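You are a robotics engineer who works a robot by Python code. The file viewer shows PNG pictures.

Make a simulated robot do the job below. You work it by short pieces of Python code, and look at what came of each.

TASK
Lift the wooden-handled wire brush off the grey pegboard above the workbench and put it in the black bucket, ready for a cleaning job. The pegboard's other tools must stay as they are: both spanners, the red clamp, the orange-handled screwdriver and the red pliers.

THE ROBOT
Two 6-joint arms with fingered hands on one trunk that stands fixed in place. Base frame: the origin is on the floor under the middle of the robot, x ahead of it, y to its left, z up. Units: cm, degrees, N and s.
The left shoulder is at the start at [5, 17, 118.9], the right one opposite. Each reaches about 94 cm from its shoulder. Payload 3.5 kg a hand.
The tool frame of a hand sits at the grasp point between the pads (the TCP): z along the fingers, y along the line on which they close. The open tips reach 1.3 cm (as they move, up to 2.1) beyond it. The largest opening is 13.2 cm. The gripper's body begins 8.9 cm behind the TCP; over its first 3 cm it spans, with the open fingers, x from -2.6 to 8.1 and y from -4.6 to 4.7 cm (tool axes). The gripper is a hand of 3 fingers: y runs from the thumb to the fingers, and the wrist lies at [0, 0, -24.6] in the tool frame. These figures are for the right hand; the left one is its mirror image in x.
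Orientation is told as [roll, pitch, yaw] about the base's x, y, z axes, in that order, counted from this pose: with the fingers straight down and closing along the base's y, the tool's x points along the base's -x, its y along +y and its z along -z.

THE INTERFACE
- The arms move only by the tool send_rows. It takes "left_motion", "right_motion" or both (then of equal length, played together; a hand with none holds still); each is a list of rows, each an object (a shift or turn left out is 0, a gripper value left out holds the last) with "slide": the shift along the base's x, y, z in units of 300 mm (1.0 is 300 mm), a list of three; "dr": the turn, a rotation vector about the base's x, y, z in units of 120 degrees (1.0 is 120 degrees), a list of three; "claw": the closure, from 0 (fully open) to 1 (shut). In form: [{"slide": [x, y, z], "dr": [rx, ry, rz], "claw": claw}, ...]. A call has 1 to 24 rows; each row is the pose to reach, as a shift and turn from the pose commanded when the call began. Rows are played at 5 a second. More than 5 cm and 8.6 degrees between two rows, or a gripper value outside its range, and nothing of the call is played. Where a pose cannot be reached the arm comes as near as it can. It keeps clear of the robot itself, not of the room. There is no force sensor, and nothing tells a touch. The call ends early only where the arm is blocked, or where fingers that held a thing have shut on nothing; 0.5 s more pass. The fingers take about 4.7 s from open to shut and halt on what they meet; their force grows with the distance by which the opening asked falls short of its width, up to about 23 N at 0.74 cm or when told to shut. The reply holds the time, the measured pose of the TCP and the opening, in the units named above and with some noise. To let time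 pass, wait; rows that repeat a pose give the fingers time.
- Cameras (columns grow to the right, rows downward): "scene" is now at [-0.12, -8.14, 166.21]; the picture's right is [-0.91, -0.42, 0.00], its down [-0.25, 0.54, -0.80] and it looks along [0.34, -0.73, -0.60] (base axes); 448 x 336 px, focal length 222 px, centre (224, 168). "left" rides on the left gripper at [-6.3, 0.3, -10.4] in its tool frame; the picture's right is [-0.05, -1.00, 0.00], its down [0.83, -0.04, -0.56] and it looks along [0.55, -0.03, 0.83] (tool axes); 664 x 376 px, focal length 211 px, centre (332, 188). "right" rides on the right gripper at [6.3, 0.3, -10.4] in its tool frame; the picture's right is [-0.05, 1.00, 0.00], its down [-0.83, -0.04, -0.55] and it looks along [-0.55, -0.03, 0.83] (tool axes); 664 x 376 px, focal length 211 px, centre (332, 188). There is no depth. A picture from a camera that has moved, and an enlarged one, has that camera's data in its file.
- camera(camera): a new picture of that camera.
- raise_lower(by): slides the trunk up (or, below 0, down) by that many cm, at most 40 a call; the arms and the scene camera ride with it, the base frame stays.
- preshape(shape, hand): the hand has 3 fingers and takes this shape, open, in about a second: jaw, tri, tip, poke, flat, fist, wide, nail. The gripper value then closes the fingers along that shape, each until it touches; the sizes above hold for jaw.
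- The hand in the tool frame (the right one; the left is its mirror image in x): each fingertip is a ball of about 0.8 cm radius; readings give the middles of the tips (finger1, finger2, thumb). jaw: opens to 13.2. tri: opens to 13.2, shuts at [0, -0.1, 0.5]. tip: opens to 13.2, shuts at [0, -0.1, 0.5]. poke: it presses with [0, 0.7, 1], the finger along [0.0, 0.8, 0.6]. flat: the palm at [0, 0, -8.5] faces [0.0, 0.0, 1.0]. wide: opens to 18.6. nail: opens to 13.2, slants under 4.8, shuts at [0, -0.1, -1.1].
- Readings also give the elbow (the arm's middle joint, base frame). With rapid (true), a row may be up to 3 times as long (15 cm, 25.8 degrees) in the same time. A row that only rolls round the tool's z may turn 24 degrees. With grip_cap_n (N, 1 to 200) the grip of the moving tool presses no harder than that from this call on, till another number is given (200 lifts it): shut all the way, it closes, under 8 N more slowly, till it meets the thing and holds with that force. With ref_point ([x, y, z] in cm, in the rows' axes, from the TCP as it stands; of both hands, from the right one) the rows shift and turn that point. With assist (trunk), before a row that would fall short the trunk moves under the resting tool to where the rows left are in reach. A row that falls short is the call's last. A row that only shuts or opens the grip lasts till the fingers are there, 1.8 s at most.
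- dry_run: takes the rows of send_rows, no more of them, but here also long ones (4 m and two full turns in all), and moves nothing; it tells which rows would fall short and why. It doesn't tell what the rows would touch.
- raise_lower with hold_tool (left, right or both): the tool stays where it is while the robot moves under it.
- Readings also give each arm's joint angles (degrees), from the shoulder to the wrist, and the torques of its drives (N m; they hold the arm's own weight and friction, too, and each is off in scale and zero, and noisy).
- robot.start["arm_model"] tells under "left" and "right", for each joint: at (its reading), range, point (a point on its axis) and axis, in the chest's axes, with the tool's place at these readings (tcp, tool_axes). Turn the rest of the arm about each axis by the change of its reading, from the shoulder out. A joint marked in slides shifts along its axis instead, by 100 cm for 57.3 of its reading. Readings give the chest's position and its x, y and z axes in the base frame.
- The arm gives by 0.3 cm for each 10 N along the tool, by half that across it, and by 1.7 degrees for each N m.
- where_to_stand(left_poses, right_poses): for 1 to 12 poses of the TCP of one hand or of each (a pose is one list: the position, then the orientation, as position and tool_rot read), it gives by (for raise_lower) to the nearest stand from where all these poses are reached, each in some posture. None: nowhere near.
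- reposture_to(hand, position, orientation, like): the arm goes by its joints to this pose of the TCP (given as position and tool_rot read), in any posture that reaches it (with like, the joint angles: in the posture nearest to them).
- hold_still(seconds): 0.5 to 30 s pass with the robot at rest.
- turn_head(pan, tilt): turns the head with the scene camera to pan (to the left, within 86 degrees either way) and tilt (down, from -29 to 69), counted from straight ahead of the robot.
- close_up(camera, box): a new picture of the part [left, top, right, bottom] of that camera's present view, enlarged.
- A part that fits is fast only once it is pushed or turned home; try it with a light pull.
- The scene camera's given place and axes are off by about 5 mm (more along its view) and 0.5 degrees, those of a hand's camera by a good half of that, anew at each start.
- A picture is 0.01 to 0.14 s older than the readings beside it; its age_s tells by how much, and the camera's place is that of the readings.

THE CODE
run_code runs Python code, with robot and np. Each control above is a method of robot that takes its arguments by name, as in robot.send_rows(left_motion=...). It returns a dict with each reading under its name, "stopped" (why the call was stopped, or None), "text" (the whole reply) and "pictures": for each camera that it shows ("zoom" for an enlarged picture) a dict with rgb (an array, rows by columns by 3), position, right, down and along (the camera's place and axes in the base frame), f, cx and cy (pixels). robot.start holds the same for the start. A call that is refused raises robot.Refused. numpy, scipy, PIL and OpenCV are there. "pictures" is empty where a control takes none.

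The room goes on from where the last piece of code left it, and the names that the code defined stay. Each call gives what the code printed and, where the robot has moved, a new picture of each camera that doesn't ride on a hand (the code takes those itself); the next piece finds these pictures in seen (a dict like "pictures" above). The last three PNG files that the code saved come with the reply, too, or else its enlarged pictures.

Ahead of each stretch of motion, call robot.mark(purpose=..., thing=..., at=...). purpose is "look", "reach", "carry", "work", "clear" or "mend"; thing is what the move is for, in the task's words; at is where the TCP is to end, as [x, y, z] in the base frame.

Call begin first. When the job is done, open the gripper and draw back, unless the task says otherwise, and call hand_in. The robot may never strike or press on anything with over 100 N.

Request:
begin()

```text
The code runs in /workdir/runs/start0.
time: 0.0
left_position: [68.33, 17.12, 109.32]
left_tool_rot: [0.1, 0.0, 0.0]
left_opening: 13.2
left_shape: jaw
left_fingertips: [[-1.18, 7.37, 0.48], [1.22, 7.41, 0.49], [0.04, -7.56, 0.36]]
left_joint angles: [0.0, 103.5, 0.0, 13.2, 0.0, -103.5, 90.0]
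left_joint torques: [-1.13, 16.27, -1.29, 6.07, -0.08, -0.04, -0.1]
left_elbow: [58.74, 16.88, 132.06]
right_position: [68.23, -17.1, 107.88]
right_tool_rot: [0.0, 0.0, 0.1]
right_opening: 13.19
right_shape: jaw
right_fingertips: [[1.21, 7.41, 0.52], [-1.15, 7.49, 0.56], [-0.02, -7.44, 0.38]]
right_joint angles: [0.0, 102.3, 0.0, 13.0, 0.0, -102.3, -90.0]
right_joint torques: [2.52, 11.91, 0.48, 4.98, 0.34, -0.02, 0.05]
right_elbow: [58.43, -16.9, 130.6]
trunk travel left (down, up): [-67.4, 3.6]
chest position: [0.12, 0.04, 118.8]
chest axes: [[1.0, 0.0, -0.0004], [0.0, 1.0, 0.0], [0.0004, 0.0, 1.0]]
head pan, tilt: [-64.9, 36.8]
at 0 s; pictures: scene
```

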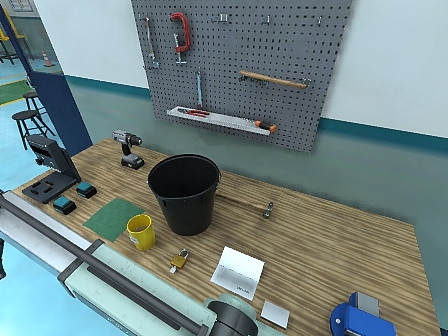

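```python
from PIL import Image
import json
print(robot.start.keys())
print(robot.start['arm_model'])
p=robot.start['pictures']['scene']
print({k:v for k,v in p.items() if k!='rgb'})
r=robot.close_up(camera='scene',box=[225,50,325,125])
r2=robot.close_up(camera='scene',box=[120,0,360,180])
r3=robot.close_up(camera='scene',box=[120,130,300,265])
print({k:v for k,v in r['pictures']['zoom'].items() if k!='rgb'})
```

```text
dict_keys(['stopped', 'text', 'time', 'left_position', 'left_tool_rot', 'left_opening', 'left_shape', 'left_fingertips', 'left_joint angles', 'left_joint torques', 'left_elbow', 'right_position', 'right_tool_rot', 'right_opening', 'right_shape', 'right_fingertips', 'right_joint angles', 'right_joint torques', 'right_elbow', 'trunk travel left (down, up)', 'chest position', 'chest axes', 'head pan, tilt', 'pictures', 'arm_model'])
{'left': {'at': [0.0, 103.5, 0.01, 13.2, 0.0, -103.5, 90.0], 'range': [[-107.0, 107.0], [38.0, 138.0], [0.0, 0.0], [0.0, 16.0], [-164.0, 164.0], [-115.0, 115.0], [-172.0, 172.0]], 'point': [[4.96, 17.0, -12.93], [4.95, 17.0, 0.07], [34.12, 17.0, 7.09], [58.46, 17.0, 12.94], [58.46, 17.0, 12.94], [68.18, 17.0, 15.28], [68.19, 17.0, 8.78]], 'axis': [[-0.0004, 0.0, 1.0], [0.0, -1.0, 0.0], [0.0, 0.0, 0.0], [0.9723, 0.0, 0.2339], [-0.9723, 0.0, -0.2339], [0.0, -1.0, 0.0], [-0.0004, 0.0, 1.0]], 'slides': [False, False, False, True, False, False, False], 'tcp': [68.19, 17.0, -9.35], 'tool_axes': [[-1.0, 0.0, -0.0004], [0.0, 1.0, 0.0], [0.0004, 0.0, -1.0]]}, 'right': {'at': [0.0, 102.3, 0.0, 13.0, 0.0, -102.3, -90.0], 'range': [[-107.0, 107.0], [38.0, 138.0], [0.0, 0.0], [0.0, 16.0], [-164.0, 164.0], [-115.0, 115.0], [-172.0, 172.0]], 'point': [[4.96, -17.0, -12.93], [4.95, -17.0, 0.07], [34.26, -17.0, 6.47], [58.37, -17.0, 11.74], [58.37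, -17.0, 11.74], [68.14, -17.0, 13.88], [68.15, -17.0, 7.38]], 'axis': [[0.0004, 0.0, -1.0], [0.0, -1.0, 0.0], [0.0, 0.0, 0.0], [0.977, 0.0, 0.2134], [0.977, 0.0, 0.2134], [0.0, -1.0, 0.0], [0.0005, 0.0, -1.0]], 'slides': [False, False, False, True, False, False, False], 'tcp': [68.15, -17.0, -10.76], 'tool_axes': [[-1.0, 0.0001, -0.0005], [0.0001, 1.0, 0.0], [0.0005, 0.0, -1.0]]}}
{'position': array([-1.2000e-01, -8.1400e+00,  1.6621e+02]), 'right': array([-9.057e-01, -4.239e-01,  4.000e-04]), 'down': array([-0.2541,  0.5422, -0.8009]), 'along': array([ 0.3393, -0.7254, -0.5988]), 'f': 222.1, 'cx': 224.0, 'cy': 168.0, 'age_s': 0.028}
{'position': array([-1.2000e-01, -8.1400e+00,  1.6621e+02]), 'right': array([-9.057e-01, -4.239e-01,  4.000e-04]), 'down': array([-0.2541,  0.5422, -0.8009]), 'along': array([ 0.3393, -0.7254, -0.5988]), 'f': 994.9, 'cx': -4.5, 'cy': 528.6, 'age_s': 0.028}
at 0 s; pictures: 002_zoom.png, 003_zoom.png, 004_zoom.png
```

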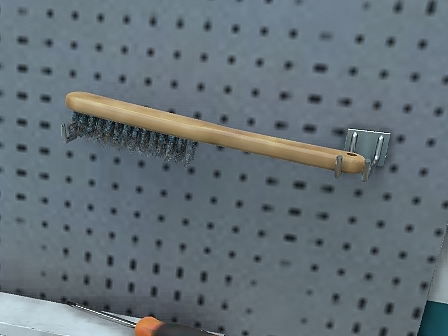

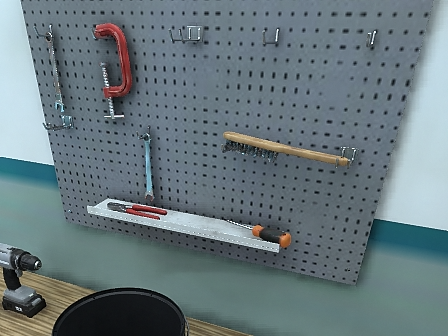

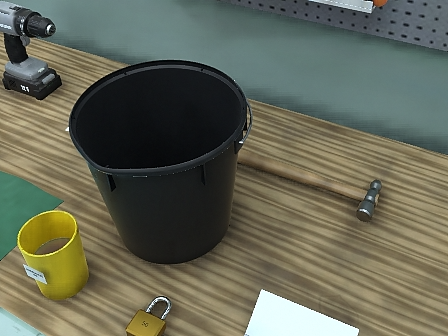

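```python
pics={}
def snap(cam,name,scale=2):
    r=robot.camera(camera=cam); p=r['pictures'][cam]; pics[name]=p
    im=Image.fromarray(p['rgb']); im=im.resize((im.width*scale,im.height*scale),Image.LANCZOS); im.save(name+'.png')
    print(name,{k:np.round(v,3).tolist() for k,v in p.items() if k!='rgb'})
    return p
snap('left','l0');snap('right','r0');snap('scene','s0',3)
```

```text
l0 {'position': [74.59, 17.33, 119.77], 'right': [0.052, -0.999, 0.0], 'down': [-0.83, -0.043, 0.556], 'along': [-0.555, -0.029, -0.831], 'f': 211.3, 'cx': 332.0, 'cy': 188.0, 'age_s': 0.031}
r0 {'position': [61.94, -16.74, 118.44], 'right': [0.052, 0.999, 0.001], 'down': [0.83, -0.044, 0.556], 'along': [0.555, -0.028, -0.831], 'f': 211.3, 'cx': 332.0, 'cy': 188.0, 'age_s': 0.024}
s0 {'position': [-0.12, -8.14, 166.21], 'right': [-0.906, -0.424, 0.0], 'down': [-0.254, 0.542, -0.801], 'along': [0.339, -0.725, -0.599], 'f': 222.1, 'cx': 224.0, 'cy': 168.0, 'age_s': 0.028}
at 0 s; pictures: l0.png, r0.png, s0.png
```

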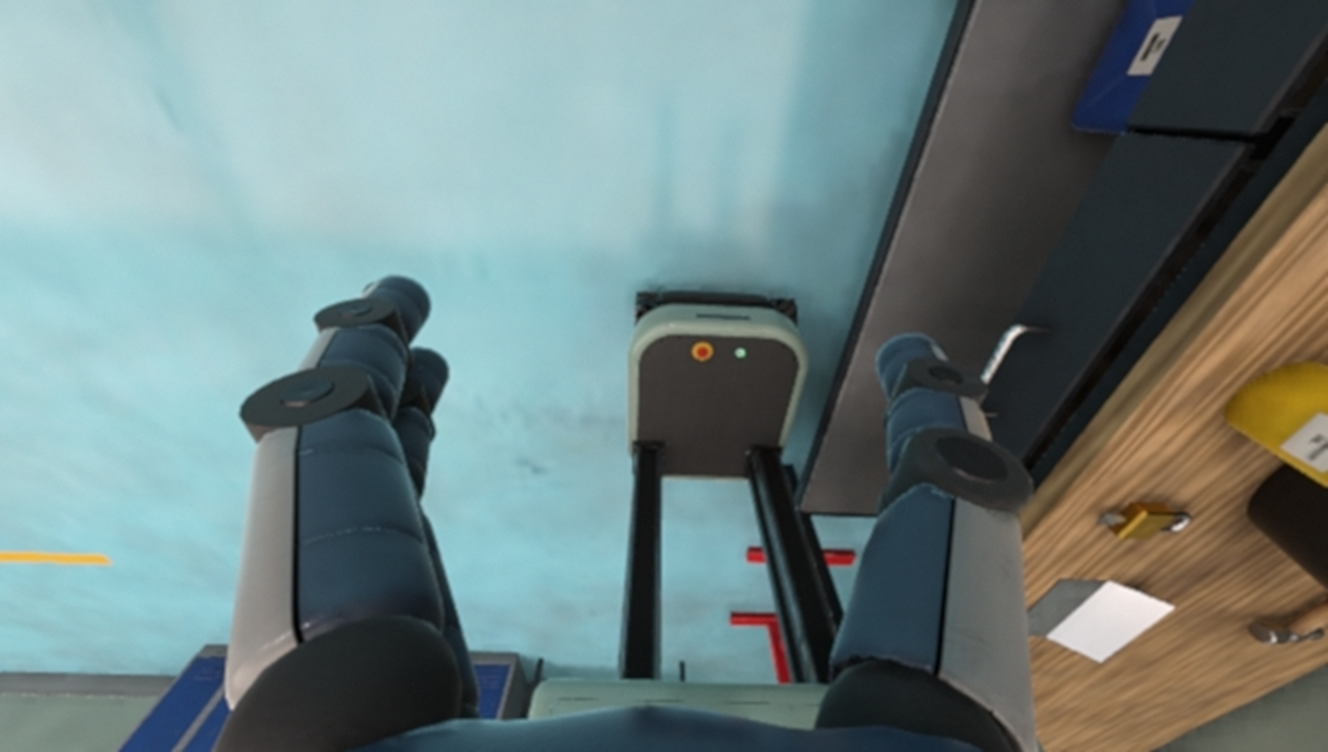

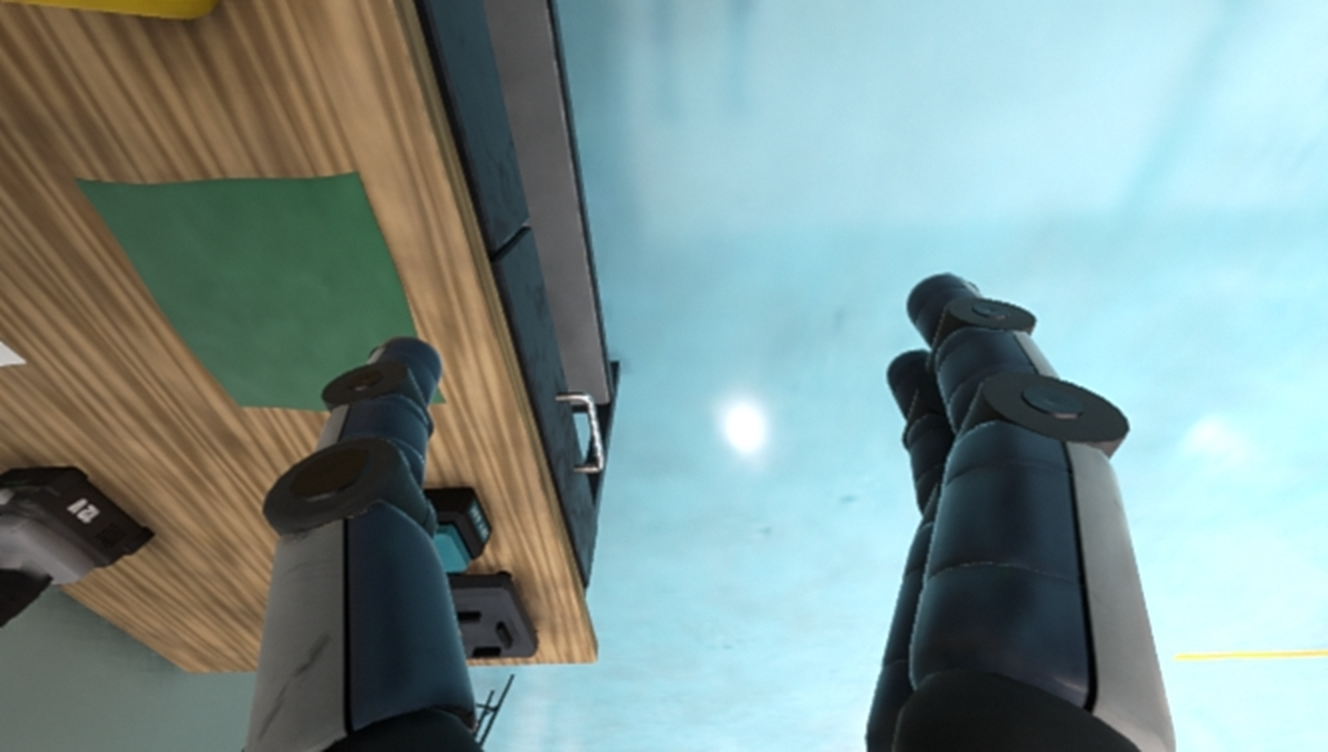

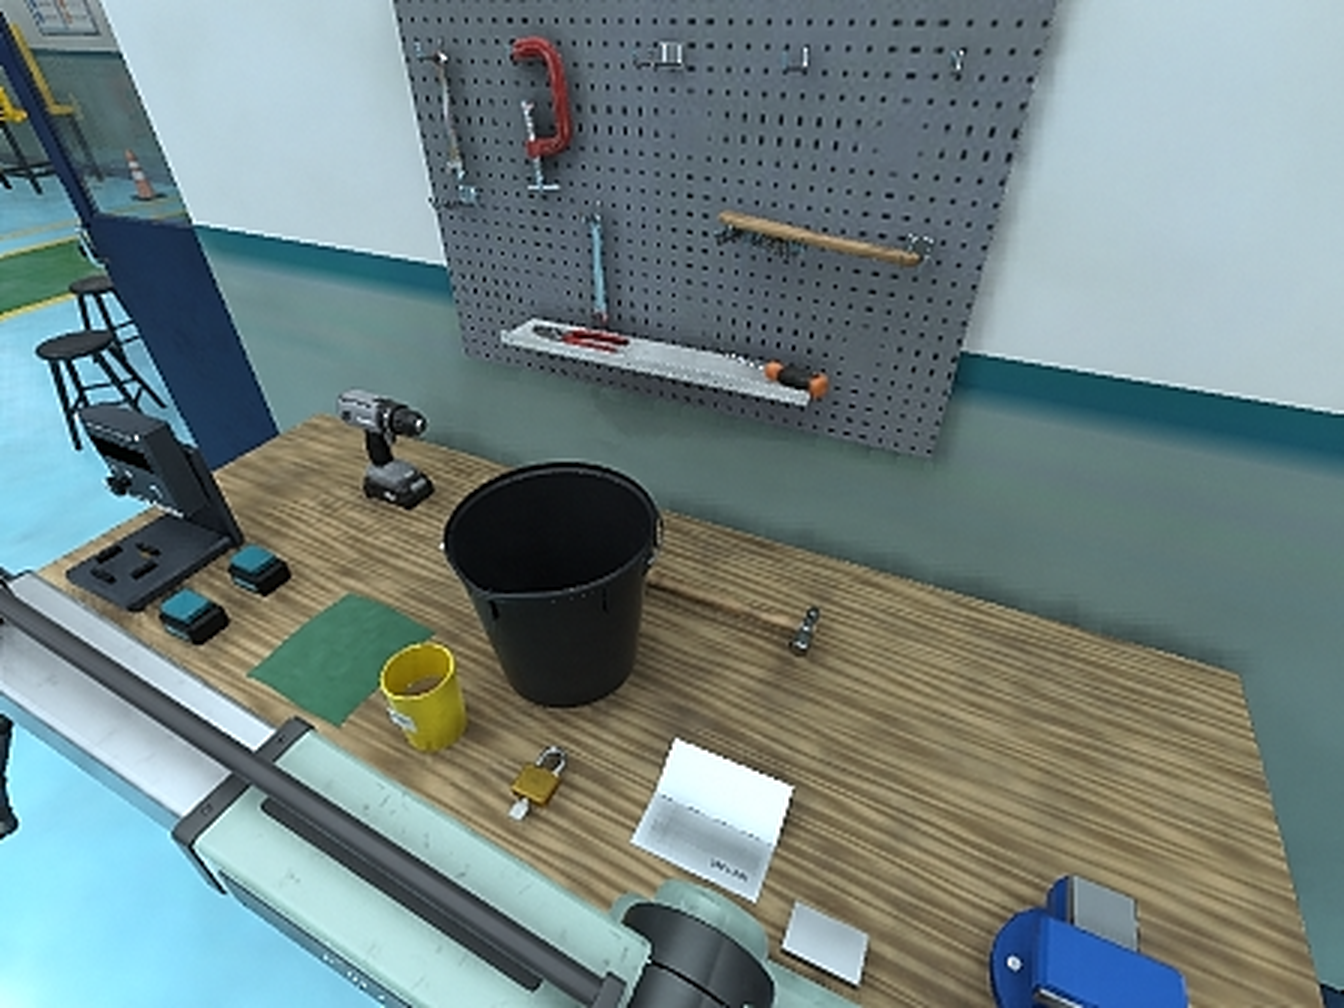

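```python
def ray(p,u,v,s=1):
    u=u/s;v=v/s
    d=p['along']+p['right']*(u-p['cx'])/p['f']+p['down']*(v-p['cy'])/p['f']
    return np.array(p['position'],float),d/np.linalg.norm(d)
def tri(rays):
    A=np.zeros((3,3));b=np.zeros(3)
    for o,d in rays:
        M=np.eye(3)-np.outer(d,d);A+=M;b+=M@o
    x=np.linalg.solve(A,b)
    return x,[np.linalg.norm(np.cross(x-o,d)) for o,d in rays]
def onplane(r,ax,val):
    o,d=r;return o+d*(val-o[ax])/d[ax]
def proj(p,X):
    d=np.array(X,float)-p['position'];z=d@p['along']
    return np.array([p['cx']+p['f']*(d@p['right'])/z,p['cy']+p['f']*(d@p['down'])/z])
np.set_printoptions(precision=2,suppress=True)
S,L,Rr=pics['s0'],pics['l0'],pics['r0']
for a,b in [((340,726),(358,172)),((434,635),(77,179)),((248,674),(443,403)),((350,593),(243,406)),((325,413),(187,671))]:
    print(tri([ray(S,*a,3),ray(Rr,*b,2)]))
for a,b in [((676,738),(1174,607)),((795,787),(1101,662)),((800,650),(1255,630))]:
    print(tri([ray(S,*a,3),ray(L,*b,2)]))
```

```text
(array([ 65.56, -38.99,  85.38]), [np.float64(0.2891572751945338), np.float64(0.28915727519454887)])
(array([ 64.72, -57.61,  86.32]), [np.float64(0.10388231097814948), np.float64(0.10388231097813355)])
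(array([ 87.13, -40.7 ,  83.87]), [np.float64(0.04012047230203604), np.float64(0.04012047230204259)])
(array([ 85.49, -59.76,  85.04]), [np.float64(0.13018867419797234), np.float64(0.13018867419797148)])
(array([ 140.74, -104.11,   85.3 ]), [np.float64(0.594694777513747), np.float64(0.5946947775137826)])
(array([ 20.89, -54.46,  89.93]), [np.float64(0.27649416268203153), np.float64(0.2764941626820274)])
(array([  4.96, -54.43,  90.05]), [np.float64(0.22366261097969328), np.float64(0.22366261097971074)])
(array([ 10.78, -77.61,  87.59]), [np.float64(0.36400922680642656), np.float64(0.364009226806431)])
at 0 s; pictures: none, as the robot has not moved
```

```python
for uv in [(325,413),(665,510),(900,578),(1240,675),(1320,1000)]:
    print(uv,onplane(ray(S,*uv,3),2,85))
for uv in [(400,0),(597,660)]:
    print(uv,onplane(ray(Rr,*uv,2),2,85))
# pegboard bottom edge
for z in (100,105,110):
    print(z,onplane(ray(S,466,355,3),2,z),onplane(ray(S,932,457,3),2,z))
r=robot.close_up(camera='scene',box=[232,58,282,96]);pics['zA']=r['pictures']['zoom']
r=robot.close_up(camera='scene',box=[275,62,325,100]);pics['zB']=r['pictures']['zoom']
r=robot.close_up(camera='scene',box=[130,145,250,240]);pics['zC']=r['pictures']['zoom']
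for n in ['zA','zB','zC']:
    im=Image.fromarray(pics[n]['rgb']);im.resize((im.width*3,im.height*3),Image.LANCZOS).save(n+'.png')
```

```text
(325, 413) [ 140.15 -104.12   85.  ]
(665, 510) [  46.32 -104.1    85.  ]
(900, 578) [   0.02 -103.83   85.  ]
(1240, 675) [ -50.42 -103.86   85.  ]
(1320, 1000) [-49.79 -58.04  85.  ]
(400, 0) [ 56.5  -32.18  85.  ]
(597, 660) [142.64 -32.47  85.  ]
100 [ 106.51 -121.    100.  ] [   0.34 -121.6   100.  ]
105 [  98.46 -112.47  105.  ] [   0.31 -113.03  105.  ]
110 [  90.41 -103.95  110.  ] [   0.27 -104.46  110.  ]
at 0 s; pictures: zA.png, zB.png, zC.png
```

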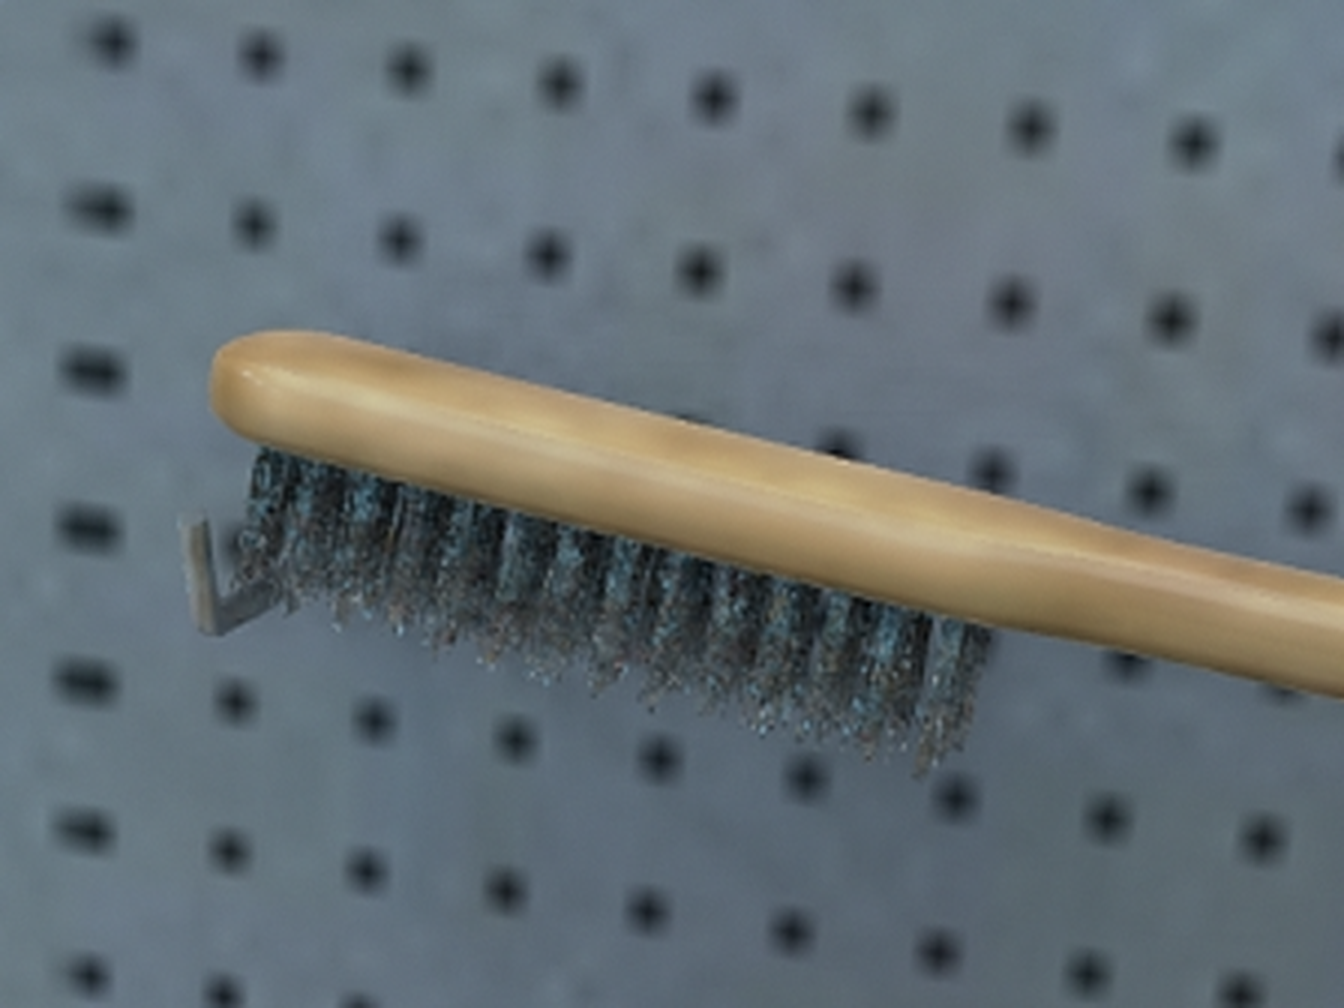

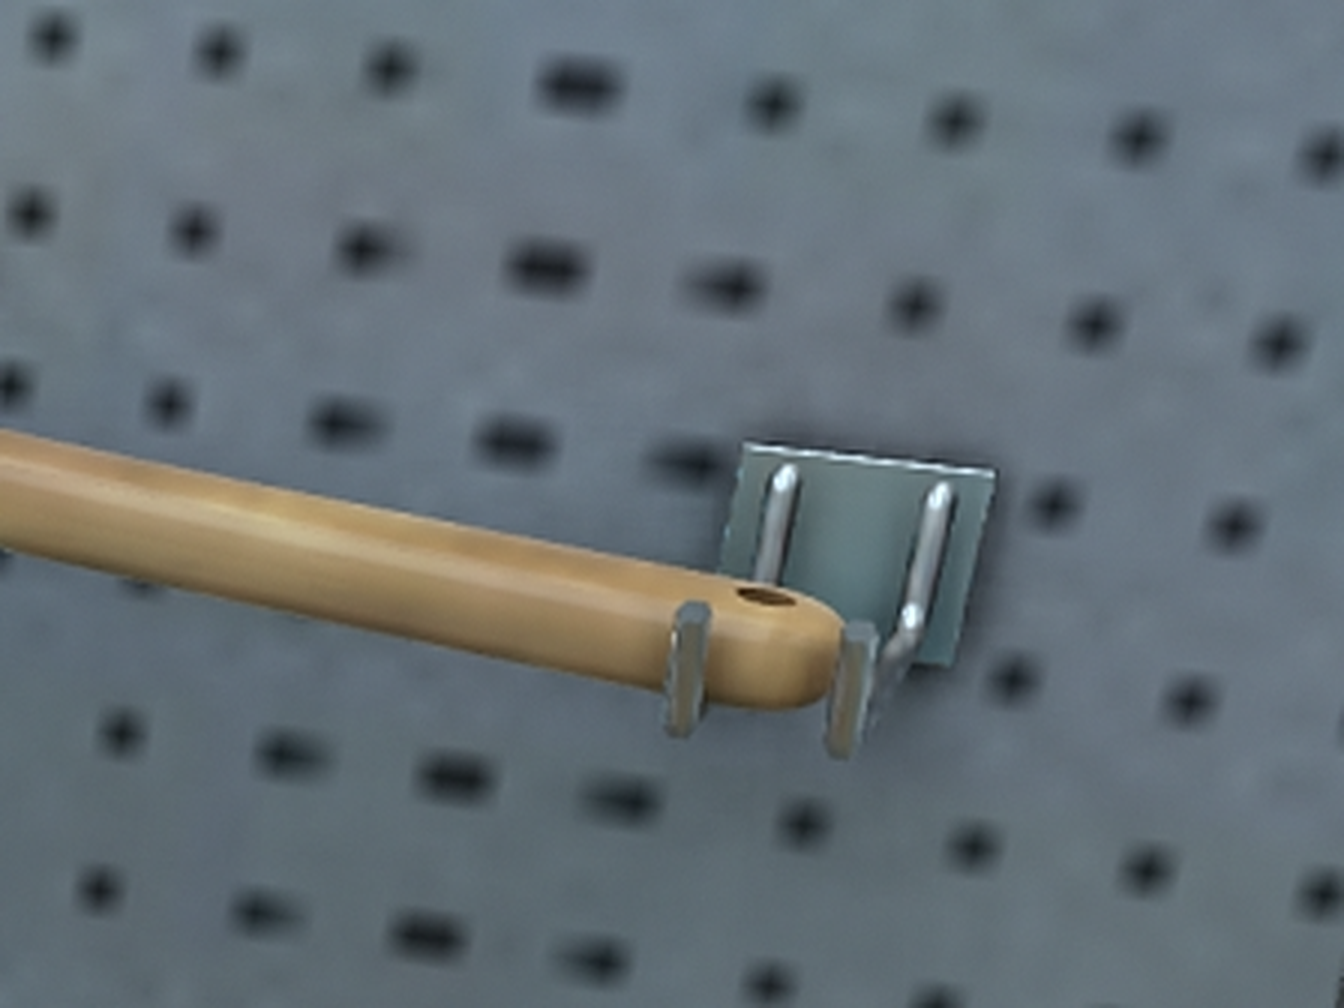

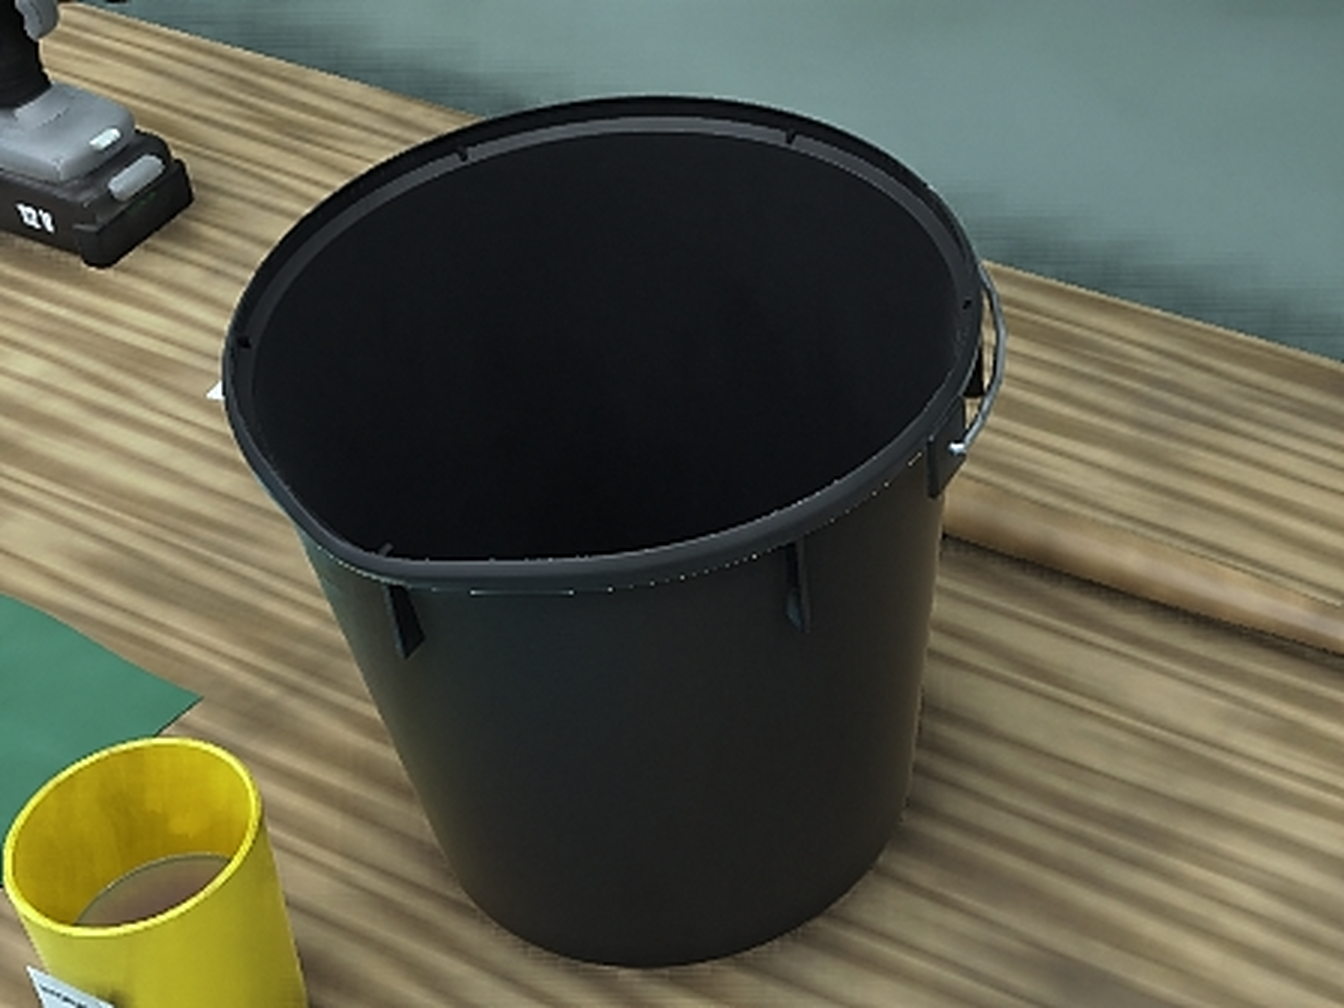

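```python
A,B,C=pics['zA'],pics['zB'],pics['zC']
for Y in (-104,):
    print([onplane(ray(A,*uv,3),1,Y) for uv in [(110,42),(1193,143),(230,851),(260,56)]])
    print([onplane(ray(B,*uv,3),1,Y) for uv in [(52,35),(1138,138),(745,445),(997,470),(950,665),(910,620)]])
for Y in (-101,-100,-99,-98,-97):
    print(Y,'head',[onplane(ray(A,*uv,3),1,Y) for uv in [(212,385),(980,560),(930,760),(195,515),(210,630)]])
    print(Y,'tail',[onplane(ray(B,*uv,3),1,Y) for uv in [(0,490),(400,575),(840,650),(692,608),(680,735),(860,628),(842,755)]])
from scipy.optimize import least_squares
def circ(P):
    P=np.array(P)[:,:2];A_=np.c_[2*P,np.ones(len(P))];s=np.linalg.lstsq(A_,(P**2).sum(1),rcond=None)[0]
    r=np.sqrt(s[2]+s[0]**2+s[1]**2);return s[:2],r,np.std(np.linalg.norm(P-s[:2],axis=1))
base=[(465,895),(520,938),(580,960),(650,967),(720,958),(790,932),(850,890),(890,845)]
print(circ([onplane(ray(C,*uv,3),2,85) for uv in base]))
rim=[(222,370),(250,280),(330,195),(470,125),(650,95),(800,115),(920,180),(980,280),(965,380),(880,480),(760,545),(620,578)]
for z in (104,106,108,110,112,114):
    print(z,circ([onplane(ray(C,*uv,3),2,z) for uv in rim]))
```

```text
[array([  39.18, -104.  ,  146.54]), array([  21.54, -104.  ,  146.58]), array([  36.51, -104.  ,  134.04]), array([  36.6 , -104.  ,  146.55])]
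[array([  21.55, -104.  ,  146.61]), array([   5.97, -104.  ,  146.62]), array([  10.42, -104.  ,  141.94]), array([   6.83, -104.  ,  142.  ]), array([   6.86, -104.  ,  139.18]), array([   7.56, -104.  ,  139.75])]
-101 head [array([  36.02, -101.  ,  142.31]), array([  23.29, -101.  ,  141.07]), array([  23.72, -101.  ,  138.01]), array([  36.22, -101.  ,  140.3 ]), array([  35.88, -101.  ,  138.54])]
-101 tail [array([  20.75, -101.  ,  140.84]), array([  14.61, -101.  ,  140.33]), array([   8.19, -101.  ,  140.05]), array([  10.36, -101.  ,  140.37]), array([  10.17, -101.  ,  138.56]), array([   7.98, -101.  ,  140.39]), array([   7.84, -101.  ,  138.58])]
-100 head [array([  35.63, -100.  ,  142.57]), array([  23.04, -100.  ,  141.34]), array([  23.46, -100.  ,  138.32]), array([  35.83, -100.  ,  140.58]), array([  35.5 , -100.  ,  138.84])]
-100 tail [array([  20.53, -100.  ,  141.11]), array([  14.45, -100.  ,  140.61]), array([   8.1 , -100.  ,  140.33]), array([  10.25, -100.  ,  140.65]), array([  10.06, -100.  ,  138.86]), array([   7.89, -100.  ,  140.66]), array([   7.76, -100.  ,  138.88])]
-99 head [array([ 35.24, -99.  , 142.82]), array([ 22.79, -99.  , 141.61]), array([ 23.2 , -99.  , 138.62]), array([ 35.44, -99.  , 140.86]), array([ 35.11, -99.  , 139.14])]
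-99 tail [array([ 20.3 , -99.  , 141.38]), array([ 14.29, -99.  , 140.88]), array([  8.01, -99.  , 140.61]), array([ 10.14, -99.  , 140.93]), array([  9.95, -99.  , 139.15]), array([  7.81, -99.  , 140.94]), array([  7.67, -99.  , 139.17])]
-98 head [array([ 34.85, -98.  , 143.08]), array([ 22.53, -98.  , 141.89]), array([ 22.95, -98.  , 138.92]), array([ 35.05, -98.  , 141.14]), array([ 34.72, -98.  , 139.44])]
-98 tail [array([ 20.08, -98.  , 141.66]), array([ 14.14, -98.  , 141.16]), array([  7.92, -98.  , 140.89]), array([ 10.02, -98.  , 141.21]), array([  9.84, -98.  , 139.45]), array([  7.72, -98.  , 141.22]), array([  7.59, -98.  , 139.47])]
-97 head [array([ 34.46, -97.  , 143.34]), array([ 22.28, -97.  , 142.16]), array([ 22.69, -97.  , 139.23]), array([ 34.66, -97.  , 141.42]), array([ 34.33, -97.  , 139.73])]
-97 tail [array([ 19.85, -97.  , 141.93]), array([ 13.98, -97.  , 141.44]), array([  7.83, -97.  , 141.17]), array([  9.91, -97.  , 141.49]), array([  9.73, -97.  , 139.75]), array([  7.63, -97.  , 141.5 ]), array([  7.5 , -97.  , 139.77])]
(array([ 43.92, -64.86]), np.float64(10.713840091093916), np.float64(0.01570021499603819))
104 (array([ 49.53, -71.79]), np.float64(16.145120778034077), np.float64(0.21931750691313148))
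106 (array([ 47.94, -69.74]), np.float64(15.626068510616086), np.float64(0.21226663062594012))
108 (array([ 46.34, -67.7 ]), np.float64(15.107016243198485), np.float64(0.20521575433874642))
110 (array([ 44.74, -65.65]), np.float64(14.587963975780411), np.float64(0.19816487805155256))
112 (array([ 43.15, -63.6 ]), np.float64(14.06891170836233), np.float64(0.19111400176436305))
114 (array([ 41.55, -61.56]), np.float64(13.549859440944324), np.float64(0.18406312547716913))
at 0 s; pictures: none, as the robot has not moved
```

```python
from scipy.spatial.transform import Rotation as Rot, Slerp
R0=np.diag([-1.,1,-1])
def rpy2R(rpy): return Rot.from_euler('xyz',rpy,degrees=True).as_matrix()@R0
def R2rpy(R): return Rot.from_matrix(R@R0.T).as_euler('xyz',degrees=True)
AM=robot.start['arm_model']['right']
def fk(q,chest=np.array([0.1,0,118.8])):
    R=np.eye(3);t=np.zeros(3);pts=[]
    for i in range(7):
        ax=np.array(AM['axis'][i]);pt=np.array(AM['point'][i]);d=q[i]-AM['at'][i]
        pts.append(R@pt+t+chest)
        if np.linalg.norm(ax)<.5: continue
        if AM['slides'][i]: t=t+R@ax*d*100/57.3
        else:
            Ri=Rot.from_rotvec(ax*np.radians(d)).as_matrix();t=t+R@(pt-Ri@pt);R=R@Ri
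    return R@np.array(AM['tcp'])+t+chest,R@np.array(AM['tool_axes']).T,pts
def ik(p,R,q0):
    idx=[0,1,3,4,5,6]
    def f(x):
        q=np.zeros(7);q[idx]=x;pp,RR,_=fk(q)
        return np.r_[pp-p,30*Rot.from_matrix(RR@R.T).as_rotvec()]
    s=least_squares(f,np.array(q0,float)[idx]);q=np.zeros(7);q[idx]=s.x;return q
def Rgrasp(a):
    a=np.radians(a);return np.array([[np.cos(a),np.sin(a),0],[0,0,1],[np.sin(a),-np.cos(a),0]]).T
def mkrows(poses,p0,Rc,claws=None):
    rows=[];pp,RR=p0,Rc;mx=[0,0]
    for i,(p,R) in enumerate(poses):
        row={'slide':((p-p0)/30).tolist(),'dr':(Rot.from_matrix(R@Rc.T).as_rotvec(degrees=True)/120).tolist()}
        if claws is not None and claws[i] is not None: row['claw']=float(claws[i])
        mx=[max(mx[0],np.linalg.norm(p-pp)),max(mx[1],np.degrees(Rot.from_matrix(R@RR.T).magnitude()))];pp,RR=p,R
        rows.append(row)
    print('max step',np.array(mx));return rows
cur_p=np.array([68.25,-17.05,107.95]);cur_R=R0.copy()
Rg=Rgrasp(30);G=np.array([18.5,-100,141.0]);pre=G-14*Rg[:,2]
sh=np.array([5.05,-17,118.9])
def cyl(w): d=w-sh;return np.array([np.hypot(d[0],d[1]),np.arctan2(d[1],d[0]),w[2]])
def uncyl(c): return np.array([sh[0]+c[0]*np.cos(c[1]),sh[1]+c[0]*np.sin(c[1]),c[2]])
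c0,c1=cyl(cur_p),cyl(pre)
sl=Slerp([0,1],Rot.from_matrix([cur_R,Rg]))
N=24
w=np.ones(N);w[0]=.65;w[-1]=.55;w[-2]=.85;ss=np.cumsum(w)/w.sum()
poses=[];q=np.array(AM['at'])
for s in ss:
    c=c0+(c1-c0)*s;c[2]=c0[2]+(c1[2]-c0[2])*(1-(1-s)**1.6);c[0]-=4*np.sin(np.pi*s)
    p=uncyl(c);R=sl(s).as_matrix();poses.append((p,R));q=ik(p,R,q);print(p,q,p-24.6*R[:,2])
rows=mkrows(poses,cur_p,cur_R,[0.4*s for s in ss])
print(robot.dry_run(right_motion=rows)['text'])
```

```text
[ 68.06 -19.68 109.43] [   2.79  103.77    0.     12.37    0.92 -100.7   -89.48] [ 66.72 -20.   133.99]
[ 67.57 -23.7  111.65] [  7.11 106.06   0.    11.45   2.56 -98.31 -88.65] [ 64.14 -24.37 136.  ]
[ 66.84 -27.66 113.82] [ 11.55 108.23   0.    10.59   4.51 -95.9  -87.86] [ 61.32 -28.5  137.77]
[ 65.88 -31.57 115.92] [ 16.12 110.25   0.     9.8    6.75 -93.49 -87.09] [ 58.31 -32.39 139.31]
[ 64.71 -35.4  117.95] [ 20.8  112.09   0.     9.08   9.29 -91.07 -86.33] [ 55.16 -36.02 140.61]
[ 63.35 -39.17 119.92] [ 25.57 113.74   0.     8.44  12.1  -88.64 -85.56] [ 51.89 -39.41 141.7 ]
[ 61.79 -42.85 121.83] [ 30.42 115.17   0.     7.88  15.16 -86.19 -84.76] [ 48.56 -42.54 142.57]
[ 60.05 -46.46 123.66] [ 35.31 116.38   0.     7.39  18.44 -83.72 -83.93] [ 45.19 -45.42 143.24]
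[ 58.13 -49.98 125.43] [ 40.2  117.34   0.     6.98  21.89 -81.22 -83.03] [ 41.81 -48.06 143.74]
[ 56.05 -53.42 127.12] [ 45.07 118.06   0.     6.64  25.46 -78.7  -82.07] [ 38.46 -50.47 144.07]
[ 53.8  -56.77 128.74] [ 49.86 118.55   0.     6.37  29.1  -76.14 -81.02] [ 35.14 -52.67 144.25]
[ 51.38 -60.03 130.29] [ 54.55 118.82   0.     6.18  32.76 -73.54 -79.87] [ 31.89 -54.66 144.3 ]
[ 48.8  -63.19 131.75] [ 59.09 118.89   0.     6.04  36.37 -70.91 -78.6 ] [ 28.7  -56.47 144.24]
[ 46.04 -66.26 133.13] [ 63.48 118.78   0.     5.97  39.91 -68.25 -77.2 ] [ 25.58 -58.11 144.09]
[ 43.11 -69.22 134.43] [ 67.68 118.52   0.     5.95  43.31 -65.55 -75.65] [ 22.55 -59.58 143.87]
[ 40.01 -72.07 135.63] [ 71.7  118.14   0.     5.98  46.54 -62.82 -73.93] [ 19.59 -60.9  143.6 ]
[ 36.73 -74.78 136.75] [ 75.54 117.68   0.     6.06  49.56 -60.08 -72.02] [ 16.69 -62.09 143.28]
[ 33.26 -77.35 137.76] [ 79.21 117.15   0.     6.17  52.33 -57.33 -69.89] [ 13.87 -63.13 142.95]
[ 29.62 -79.75 138.66] [ 82.71 116.59   0.     6.32  54.82 -54.58 -67.52] [ 11.09 -64.06 142.6 ]
[ 25.79 -81.98 139.45] [ 86.07 116.     0.     6.5   56.99 -51.85 -64.88] [  8.35 -64.85 142.26]
[ 21.78 -84.   140.11] [ 89.32 115.41   0.     6.7   58.8  -49.15 -61.93] [  5.65 -65.52 141.91]
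[ 17.61 -85.79 140.63] [ 92.46 114.81   0.     6.92  60.21 -46.51 -58.64] [  2.96 -66.05 141.56]
[ 13.94 -87.12 140.92] [ 95.08 114.29   0.     7.1   61.08 -44.32 -55.57] [  0.68 -66.4  141.24]
[ 11.5  -87.88 141.  ] [ 96.75 113.92   0.     7.21  61.49 -42.92 -53.47] [ -0.8  -66.57 141.  ]
max step [4.62 6.89]
every row is in reach
right fingertips at the last pose, as now bent (base frame): [[12.7, -87.7, 148.5], [10.7, -88.9, 148.5], [11.6, -88.2, 133.6]]
at 0 s; pictures: scene
```

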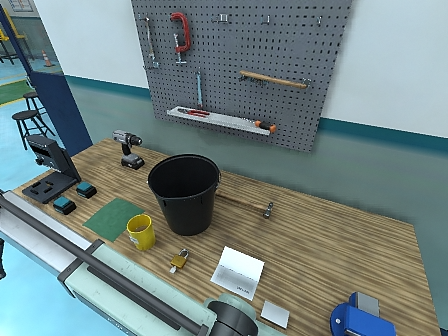

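```python
robot.mark(purpose='reach',thing='wooden-handled wire brush',at=G.tolist())
r=robot.send_rows(right_motion=rows);print(r['text'])
cur_p,cur_R=poses[-1]
snap('right','r1');snap('scene','s1',3)
```

```text
time: 6.3
left_position: [68.2, 16.86, 109.44]
left_tool_rot: [0.1, 0.0, 0.0]
left_opening: 13.2
left_shape: jaw
left_fingertips: [[-1.18, 7.37, 0.48], [1.22, 7.41, 0.49], [0.04, -7.56, 0.36]]
left_joint angles: [0.0, 103.5, 0.0, 13.2, 0.0, -103.5, 90.0]
left_joint torques: [-1.28, 16.64, -1.72, 6.11, -0.1, -0.04, -0.04]
left_elbow: [58.73, 16.93, 131.76]
right_position: [11.32, -87.98, 141.36]
right_tool_rot: [90.1, -0.1, -150.1]
right_opening: 7.91
right_shape: jaw
right_fingertips: [[1.2, 4.69, 0.55], [-1.23, 4.66, 0.51], [-0.01, -4.89, 0.47]]
right_joint angles: [96.8, 114.3, 0.0, 7.3, 61.2, -43.0, -53.2]
right_joint torques: [2.57, 10.35, 1.0, 10.86, 0.75, 0.5, 0.18]
right_elbow: [-0.07, -57.36, 137.57]
right joints allow a turn about the tool's z of: [220.0, -120.0]
trunk travel left (down, up): [-67.4, 3.6]
chest position: [-0.04, -0.15, 118.81]
chest axes: [[1.0, 0.0, 0.0003], [0.0, 1.0, 0.0006], [-0.0003, -0.0006, 1.0]]
head pan, tilt: [-64.9, 36.8]
r1 {'position': [11.52, -75.93, 141.59], 'right': [-0.044, -0.024, 0.999], 'down': [-0.997, 0.067, -0.042], 'along': [-0.066, -0.998, -0.027], 'f': 211.3, 'cx': 332.0, 'cy': 188.0, 'age_s': 0.033}
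s1 {'position': [-0.24, -8.24, 166.21], 'right': [-0.906, -0.424, -0.0], 'down': [-0.254, 0.543, -0.801], 'along': [0.34, -0.725, -0.599], 'f': 222.1, 'cx': 224.0, 'cy': 168.0, 'age_s': 0.037}
at 6 s; pictures: scene, r1.png, s1.png
```

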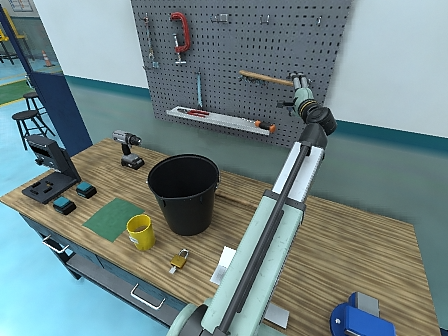

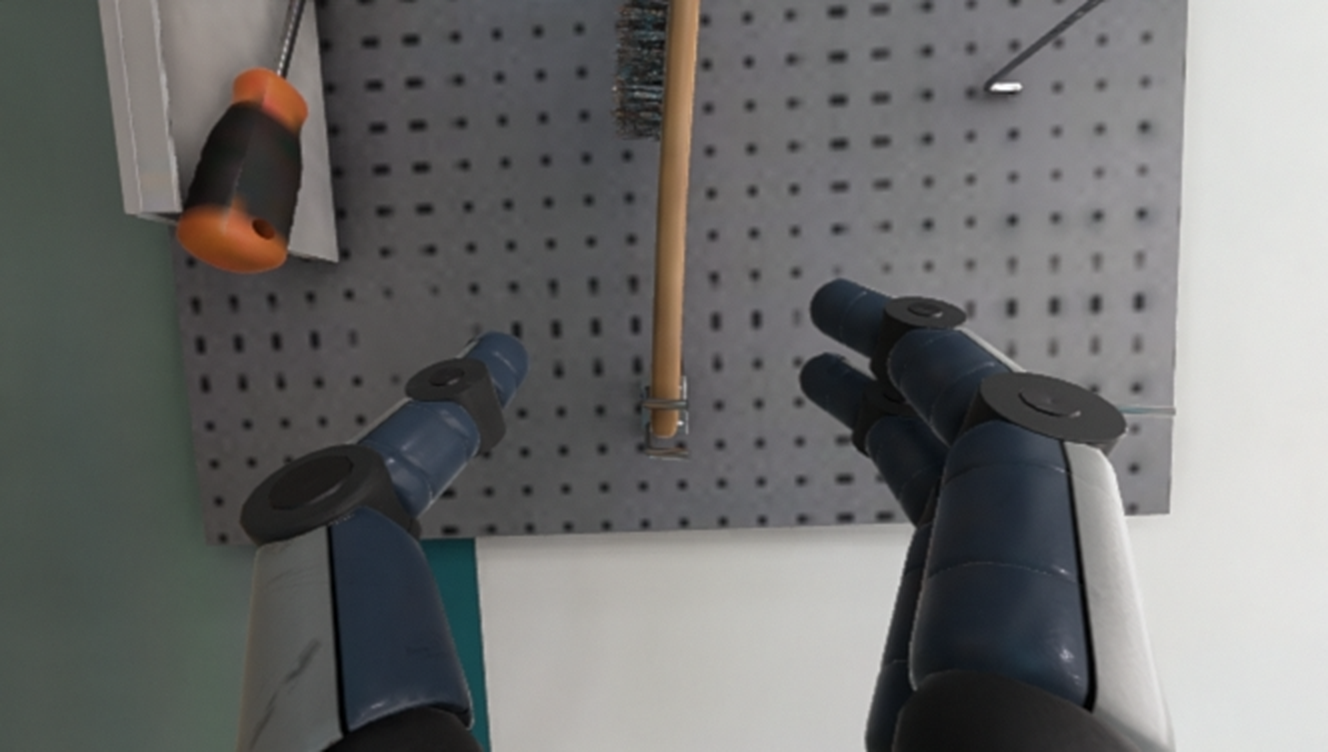

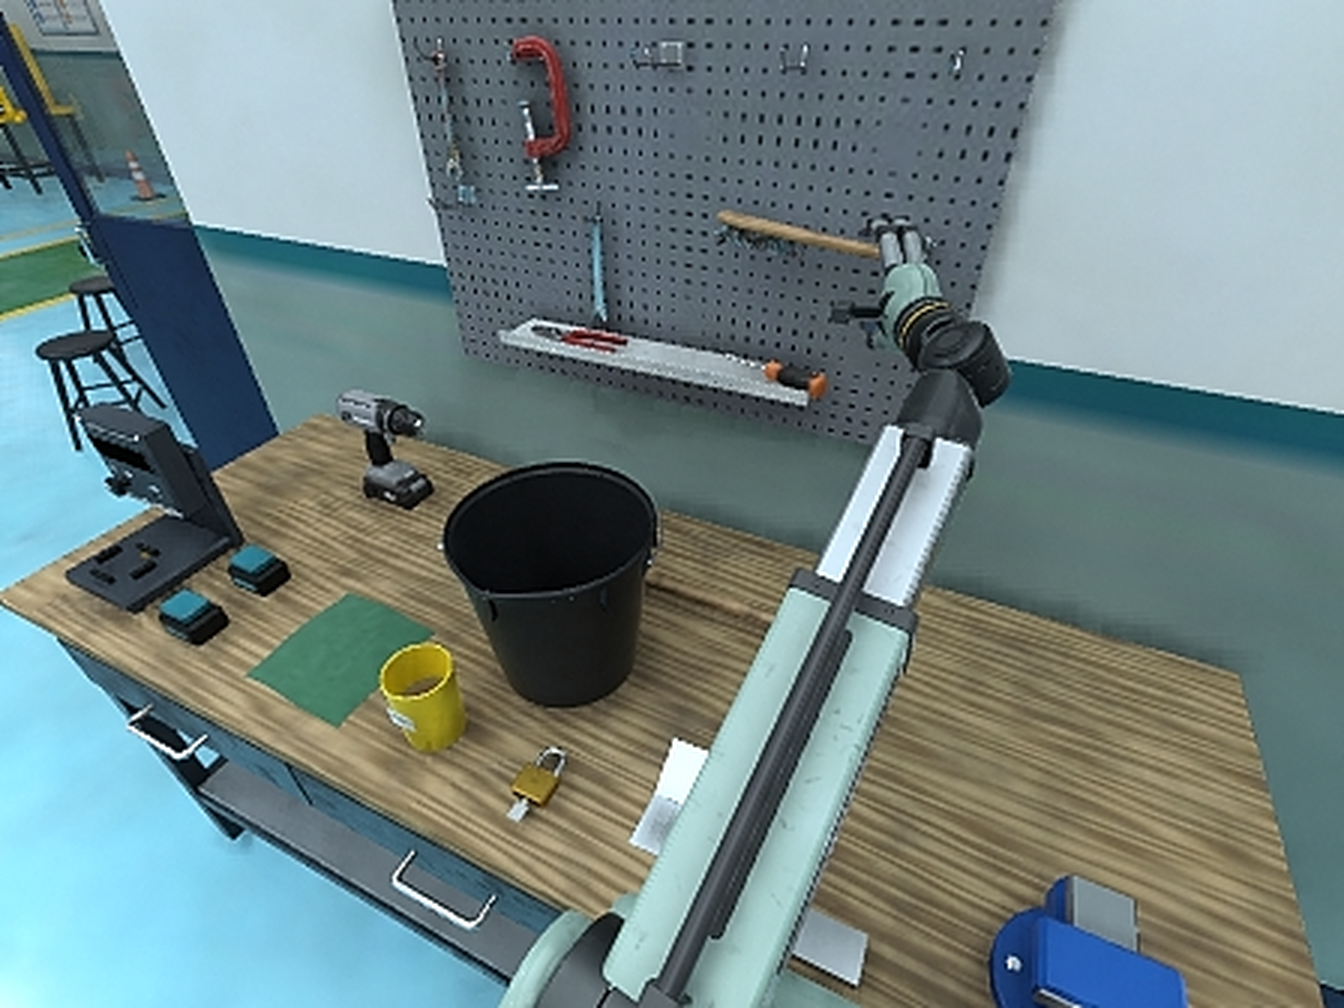

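```python
def zoom(cam,box,name,s=2):
    r=robot.close_up(camera=cam,box=box);p=r['pictures']['zoom'];pics[name]=p
    im=Image.fromarray(p['rgb']);im.resize((im.width*s,im.height*s),Image.LANCZOS).save(name+'.png');print(name,im.size,p['position'],p['f']);return p
zoom('right',[280,175,386,235],'zD');zoom('right',[260,0,420,90],'zE');zoom('right',[200,70,466,220],'zF')
```

```text
zD (664, 376) [ 11.52 -75.93 141.59] 1323.6
zE (664, 376) [ 11.52 -75.93 141.59] 876.9
zF (664, 376) [ 11.52 -75.93 141.59] 527.4
at 6 s; pictures: zD.png, zE.png, zF.png
```

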